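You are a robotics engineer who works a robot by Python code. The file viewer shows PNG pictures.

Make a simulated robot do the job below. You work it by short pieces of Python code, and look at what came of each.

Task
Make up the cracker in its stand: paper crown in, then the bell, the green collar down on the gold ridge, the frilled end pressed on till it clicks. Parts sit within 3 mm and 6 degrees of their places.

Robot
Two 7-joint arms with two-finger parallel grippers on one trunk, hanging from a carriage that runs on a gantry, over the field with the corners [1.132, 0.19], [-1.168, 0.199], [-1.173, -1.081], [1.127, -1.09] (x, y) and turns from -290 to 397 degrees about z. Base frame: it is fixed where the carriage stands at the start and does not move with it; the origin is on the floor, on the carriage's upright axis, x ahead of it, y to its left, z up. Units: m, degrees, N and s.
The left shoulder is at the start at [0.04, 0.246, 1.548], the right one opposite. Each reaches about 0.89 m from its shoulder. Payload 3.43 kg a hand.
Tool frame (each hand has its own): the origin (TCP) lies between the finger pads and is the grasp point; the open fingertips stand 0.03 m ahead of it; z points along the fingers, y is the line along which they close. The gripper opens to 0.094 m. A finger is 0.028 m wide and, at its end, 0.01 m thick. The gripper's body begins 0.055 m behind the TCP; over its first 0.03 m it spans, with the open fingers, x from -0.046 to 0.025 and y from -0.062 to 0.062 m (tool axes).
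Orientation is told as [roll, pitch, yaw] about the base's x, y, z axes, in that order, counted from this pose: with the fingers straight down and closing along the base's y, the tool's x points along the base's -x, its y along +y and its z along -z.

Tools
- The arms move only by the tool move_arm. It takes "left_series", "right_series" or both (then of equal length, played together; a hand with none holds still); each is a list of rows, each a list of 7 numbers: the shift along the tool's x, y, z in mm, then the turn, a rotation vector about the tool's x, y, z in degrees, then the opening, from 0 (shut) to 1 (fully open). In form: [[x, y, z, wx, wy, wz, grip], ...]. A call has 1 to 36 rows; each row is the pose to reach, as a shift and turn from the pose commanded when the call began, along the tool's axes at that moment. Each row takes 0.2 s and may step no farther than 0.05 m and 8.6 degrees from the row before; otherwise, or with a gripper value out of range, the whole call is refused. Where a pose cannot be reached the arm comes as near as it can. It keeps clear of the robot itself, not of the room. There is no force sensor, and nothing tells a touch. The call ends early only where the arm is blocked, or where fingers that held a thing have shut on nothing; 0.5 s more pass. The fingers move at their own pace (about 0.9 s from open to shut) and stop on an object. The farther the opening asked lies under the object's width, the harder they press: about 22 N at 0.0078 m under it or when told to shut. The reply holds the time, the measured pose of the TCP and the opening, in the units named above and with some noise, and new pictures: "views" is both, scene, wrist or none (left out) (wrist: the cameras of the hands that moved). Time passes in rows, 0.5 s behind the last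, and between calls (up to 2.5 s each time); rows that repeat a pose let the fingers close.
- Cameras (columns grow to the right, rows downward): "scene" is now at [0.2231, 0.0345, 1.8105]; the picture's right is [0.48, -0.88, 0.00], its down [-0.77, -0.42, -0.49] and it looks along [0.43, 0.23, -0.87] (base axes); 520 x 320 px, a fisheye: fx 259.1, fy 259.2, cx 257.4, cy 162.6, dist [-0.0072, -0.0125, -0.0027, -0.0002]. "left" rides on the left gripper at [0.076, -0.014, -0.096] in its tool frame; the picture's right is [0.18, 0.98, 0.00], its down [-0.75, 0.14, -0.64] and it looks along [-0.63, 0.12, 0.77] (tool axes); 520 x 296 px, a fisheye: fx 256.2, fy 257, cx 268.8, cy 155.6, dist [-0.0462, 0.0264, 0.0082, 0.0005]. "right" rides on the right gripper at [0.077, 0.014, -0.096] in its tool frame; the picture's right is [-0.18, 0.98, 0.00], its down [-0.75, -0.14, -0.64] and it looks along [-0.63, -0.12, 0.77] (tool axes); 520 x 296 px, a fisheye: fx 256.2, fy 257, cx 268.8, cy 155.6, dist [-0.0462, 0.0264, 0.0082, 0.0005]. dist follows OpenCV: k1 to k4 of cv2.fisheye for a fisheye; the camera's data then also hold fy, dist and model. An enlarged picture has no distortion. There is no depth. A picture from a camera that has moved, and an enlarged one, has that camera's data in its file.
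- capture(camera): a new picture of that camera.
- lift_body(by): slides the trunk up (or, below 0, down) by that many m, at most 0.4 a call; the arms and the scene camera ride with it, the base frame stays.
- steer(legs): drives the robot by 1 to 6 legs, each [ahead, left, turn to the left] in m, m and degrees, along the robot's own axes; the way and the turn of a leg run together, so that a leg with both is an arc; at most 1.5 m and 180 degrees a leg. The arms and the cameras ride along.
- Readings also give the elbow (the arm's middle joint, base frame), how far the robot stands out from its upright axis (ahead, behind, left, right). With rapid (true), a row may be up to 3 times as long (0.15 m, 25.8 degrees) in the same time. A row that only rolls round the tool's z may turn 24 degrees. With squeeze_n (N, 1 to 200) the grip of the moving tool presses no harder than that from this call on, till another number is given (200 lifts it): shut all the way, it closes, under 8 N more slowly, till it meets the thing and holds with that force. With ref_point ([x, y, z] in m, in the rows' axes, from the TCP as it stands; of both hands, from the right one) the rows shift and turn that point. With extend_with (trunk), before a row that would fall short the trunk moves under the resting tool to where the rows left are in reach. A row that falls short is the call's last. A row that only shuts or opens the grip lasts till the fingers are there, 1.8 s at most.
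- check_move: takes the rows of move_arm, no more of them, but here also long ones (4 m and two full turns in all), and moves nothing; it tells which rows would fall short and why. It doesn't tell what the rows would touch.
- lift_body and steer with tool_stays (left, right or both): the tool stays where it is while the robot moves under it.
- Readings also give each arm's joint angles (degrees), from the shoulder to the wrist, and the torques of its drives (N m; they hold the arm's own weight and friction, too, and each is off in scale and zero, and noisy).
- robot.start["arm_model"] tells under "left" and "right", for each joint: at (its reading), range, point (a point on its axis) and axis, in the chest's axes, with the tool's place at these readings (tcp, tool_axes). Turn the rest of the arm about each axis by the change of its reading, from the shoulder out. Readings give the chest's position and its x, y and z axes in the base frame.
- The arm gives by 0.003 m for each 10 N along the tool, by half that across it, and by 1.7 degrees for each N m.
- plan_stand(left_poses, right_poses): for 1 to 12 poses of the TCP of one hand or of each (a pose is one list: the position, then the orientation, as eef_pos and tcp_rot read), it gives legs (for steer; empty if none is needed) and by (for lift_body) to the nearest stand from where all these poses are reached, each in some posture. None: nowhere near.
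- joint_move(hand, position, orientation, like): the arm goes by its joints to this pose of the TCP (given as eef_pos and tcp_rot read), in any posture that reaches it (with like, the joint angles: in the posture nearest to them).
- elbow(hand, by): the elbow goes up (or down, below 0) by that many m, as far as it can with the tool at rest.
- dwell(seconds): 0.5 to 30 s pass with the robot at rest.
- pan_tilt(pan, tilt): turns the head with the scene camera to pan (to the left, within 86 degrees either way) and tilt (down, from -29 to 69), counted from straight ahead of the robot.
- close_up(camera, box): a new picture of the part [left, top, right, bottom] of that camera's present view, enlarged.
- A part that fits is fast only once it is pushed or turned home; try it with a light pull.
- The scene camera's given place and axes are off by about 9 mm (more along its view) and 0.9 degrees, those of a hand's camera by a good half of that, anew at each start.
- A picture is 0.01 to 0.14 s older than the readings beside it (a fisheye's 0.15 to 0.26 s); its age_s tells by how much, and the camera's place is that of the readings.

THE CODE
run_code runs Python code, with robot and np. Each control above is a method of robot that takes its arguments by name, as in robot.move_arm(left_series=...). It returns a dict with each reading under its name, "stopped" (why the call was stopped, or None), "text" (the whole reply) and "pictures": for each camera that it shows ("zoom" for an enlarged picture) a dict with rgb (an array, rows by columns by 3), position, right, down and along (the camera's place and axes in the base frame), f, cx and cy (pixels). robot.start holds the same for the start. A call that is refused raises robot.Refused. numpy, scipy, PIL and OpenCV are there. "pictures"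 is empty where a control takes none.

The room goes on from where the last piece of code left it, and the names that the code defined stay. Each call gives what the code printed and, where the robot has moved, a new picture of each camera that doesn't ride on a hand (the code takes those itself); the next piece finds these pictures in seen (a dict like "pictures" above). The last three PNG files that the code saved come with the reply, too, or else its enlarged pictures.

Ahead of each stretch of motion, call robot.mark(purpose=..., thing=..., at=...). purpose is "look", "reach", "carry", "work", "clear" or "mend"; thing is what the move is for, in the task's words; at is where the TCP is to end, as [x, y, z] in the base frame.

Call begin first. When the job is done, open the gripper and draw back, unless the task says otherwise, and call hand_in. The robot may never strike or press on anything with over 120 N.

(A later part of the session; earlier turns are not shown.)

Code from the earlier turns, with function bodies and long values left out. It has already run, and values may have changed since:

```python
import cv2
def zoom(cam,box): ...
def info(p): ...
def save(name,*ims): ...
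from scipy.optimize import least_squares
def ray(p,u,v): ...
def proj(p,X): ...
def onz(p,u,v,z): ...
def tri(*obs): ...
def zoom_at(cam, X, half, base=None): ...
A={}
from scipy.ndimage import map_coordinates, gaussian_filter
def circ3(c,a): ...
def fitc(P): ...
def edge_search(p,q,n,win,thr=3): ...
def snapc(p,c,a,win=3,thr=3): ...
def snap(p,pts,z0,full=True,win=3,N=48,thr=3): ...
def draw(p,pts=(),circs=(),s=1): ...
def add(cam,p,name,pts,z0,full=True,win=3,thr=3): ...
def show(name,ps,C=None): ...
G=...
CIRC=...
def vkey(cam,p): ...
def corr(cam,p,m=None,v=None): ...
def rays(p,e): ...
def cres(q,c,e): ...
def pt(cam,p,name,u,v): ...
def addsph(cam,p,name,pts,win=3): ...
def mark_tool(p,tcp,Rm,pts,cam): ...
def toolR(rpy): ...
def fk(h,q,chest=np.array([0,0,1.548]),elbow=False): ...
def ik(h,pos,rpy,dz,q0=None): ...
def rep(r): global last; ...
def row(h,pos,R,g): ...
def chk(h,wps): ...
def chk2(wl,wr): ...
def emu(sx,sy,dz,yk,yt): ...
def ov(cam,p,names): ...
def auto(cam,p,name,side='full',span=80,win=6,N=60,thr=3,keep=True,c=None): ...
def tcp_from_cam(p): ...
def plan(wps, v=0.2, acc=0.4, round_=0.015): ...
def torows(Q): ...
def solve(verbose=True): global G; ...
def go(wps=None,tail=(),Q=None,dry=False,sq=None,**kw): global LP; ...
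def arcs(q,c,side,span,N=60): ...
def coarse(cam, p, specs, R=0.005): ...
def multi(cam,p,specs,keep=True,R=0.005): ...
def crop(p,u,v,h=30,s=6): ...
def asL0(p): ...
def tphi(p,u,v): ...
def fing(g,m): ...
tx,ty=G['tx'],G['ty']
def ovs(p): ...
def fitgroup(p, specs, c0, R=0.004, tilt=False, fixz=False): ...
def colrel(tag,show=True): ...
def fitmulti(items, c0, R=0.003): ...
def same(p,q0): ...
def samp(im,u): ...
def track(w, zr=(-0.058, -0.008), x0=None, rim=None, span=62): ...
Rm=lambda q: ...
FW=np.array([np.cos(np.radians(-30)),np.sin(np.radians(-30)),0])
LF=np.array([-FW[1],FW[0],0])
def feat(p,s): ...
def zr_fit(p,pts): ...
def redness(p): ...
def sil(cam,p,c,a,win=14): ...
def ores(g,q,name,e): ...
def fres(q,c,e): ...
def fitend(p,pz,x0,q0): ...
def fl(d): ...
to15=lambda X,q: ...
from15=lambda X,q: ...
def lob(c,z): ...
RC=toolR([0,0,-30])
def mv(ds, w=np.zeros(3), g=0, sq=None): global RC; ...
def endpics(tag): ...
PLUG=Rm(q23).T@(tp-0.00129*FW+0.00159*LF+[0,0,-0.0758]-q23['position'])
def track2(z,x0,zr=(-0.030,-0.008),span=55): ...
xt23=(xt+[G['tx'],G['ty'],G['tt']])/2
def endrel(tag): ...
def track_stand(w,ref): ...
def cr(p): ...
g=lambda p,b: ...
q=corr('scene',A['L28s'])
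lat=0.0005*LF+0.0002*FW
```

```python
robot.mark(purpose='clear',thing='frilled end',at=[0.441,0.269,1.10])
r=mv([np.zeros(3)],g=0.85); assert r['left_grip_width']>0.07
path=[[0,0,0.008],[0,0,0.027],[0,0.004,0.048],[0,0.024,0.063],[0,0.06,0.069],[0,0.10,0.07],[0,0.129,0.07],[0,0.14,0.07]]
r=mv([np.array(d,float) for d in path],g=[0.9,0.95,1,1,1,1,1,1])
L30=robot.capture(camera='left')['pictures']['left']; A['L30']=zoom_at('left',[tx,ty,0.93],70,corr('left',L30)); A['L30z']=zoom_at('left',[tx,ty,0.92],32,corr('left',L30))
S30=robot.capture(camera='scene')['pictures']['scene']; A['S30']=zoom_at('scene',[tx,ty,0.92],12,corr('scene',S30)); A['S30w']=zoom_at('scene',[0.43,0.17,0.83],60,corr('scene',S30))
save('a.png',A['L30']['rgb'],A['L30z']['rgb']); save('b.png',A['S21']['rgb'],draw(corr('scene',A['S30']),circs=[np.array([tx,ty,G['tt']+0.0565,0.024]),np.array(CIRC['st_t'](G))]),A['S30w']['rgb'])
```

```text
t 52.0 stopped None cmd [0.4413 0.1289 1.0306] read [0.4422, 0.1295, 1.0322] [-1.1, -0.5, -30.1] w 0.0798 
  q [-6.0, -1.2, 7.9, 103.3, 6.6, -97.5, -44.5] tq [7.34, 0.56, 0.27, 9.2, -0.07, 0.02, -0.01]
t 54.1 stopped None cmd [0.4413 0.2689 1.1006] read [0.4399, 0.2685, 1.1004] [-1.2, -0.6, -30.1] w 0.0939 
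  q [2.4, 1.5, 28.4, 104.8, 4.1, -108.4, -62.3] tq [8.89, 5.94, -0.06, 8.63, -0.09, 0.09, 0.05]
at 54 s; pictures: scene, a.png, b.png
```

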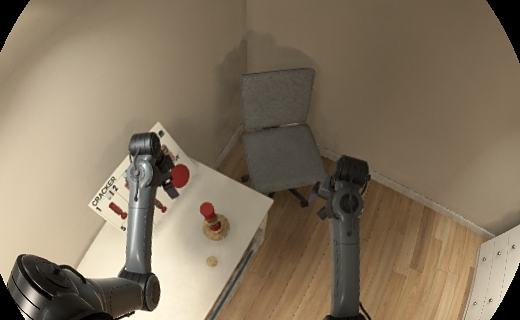

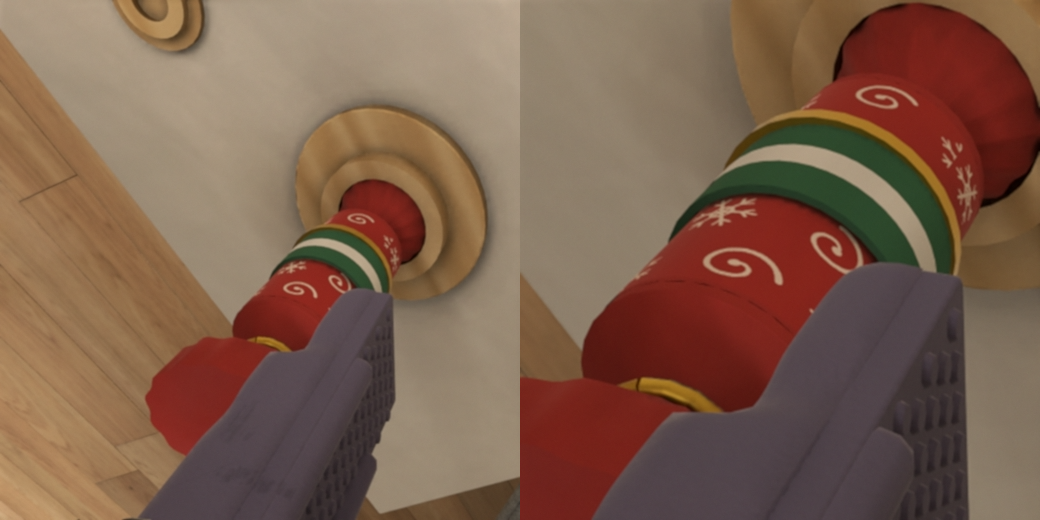

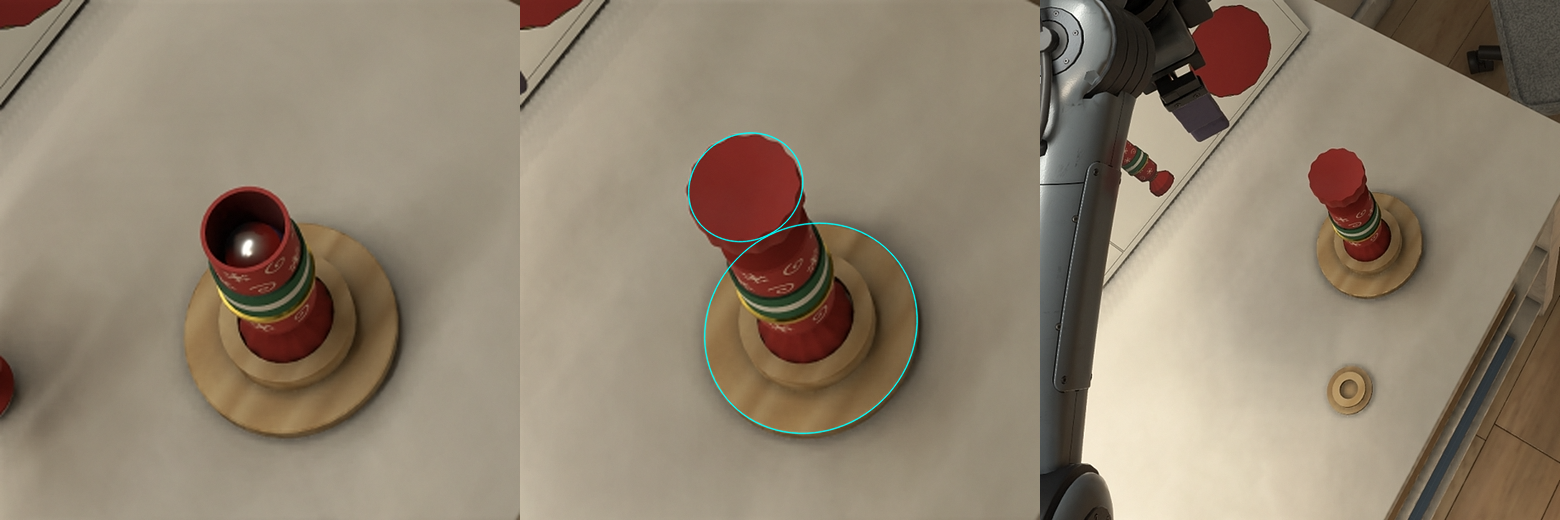

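Request:
hand_in()

```text
Handed in.
```

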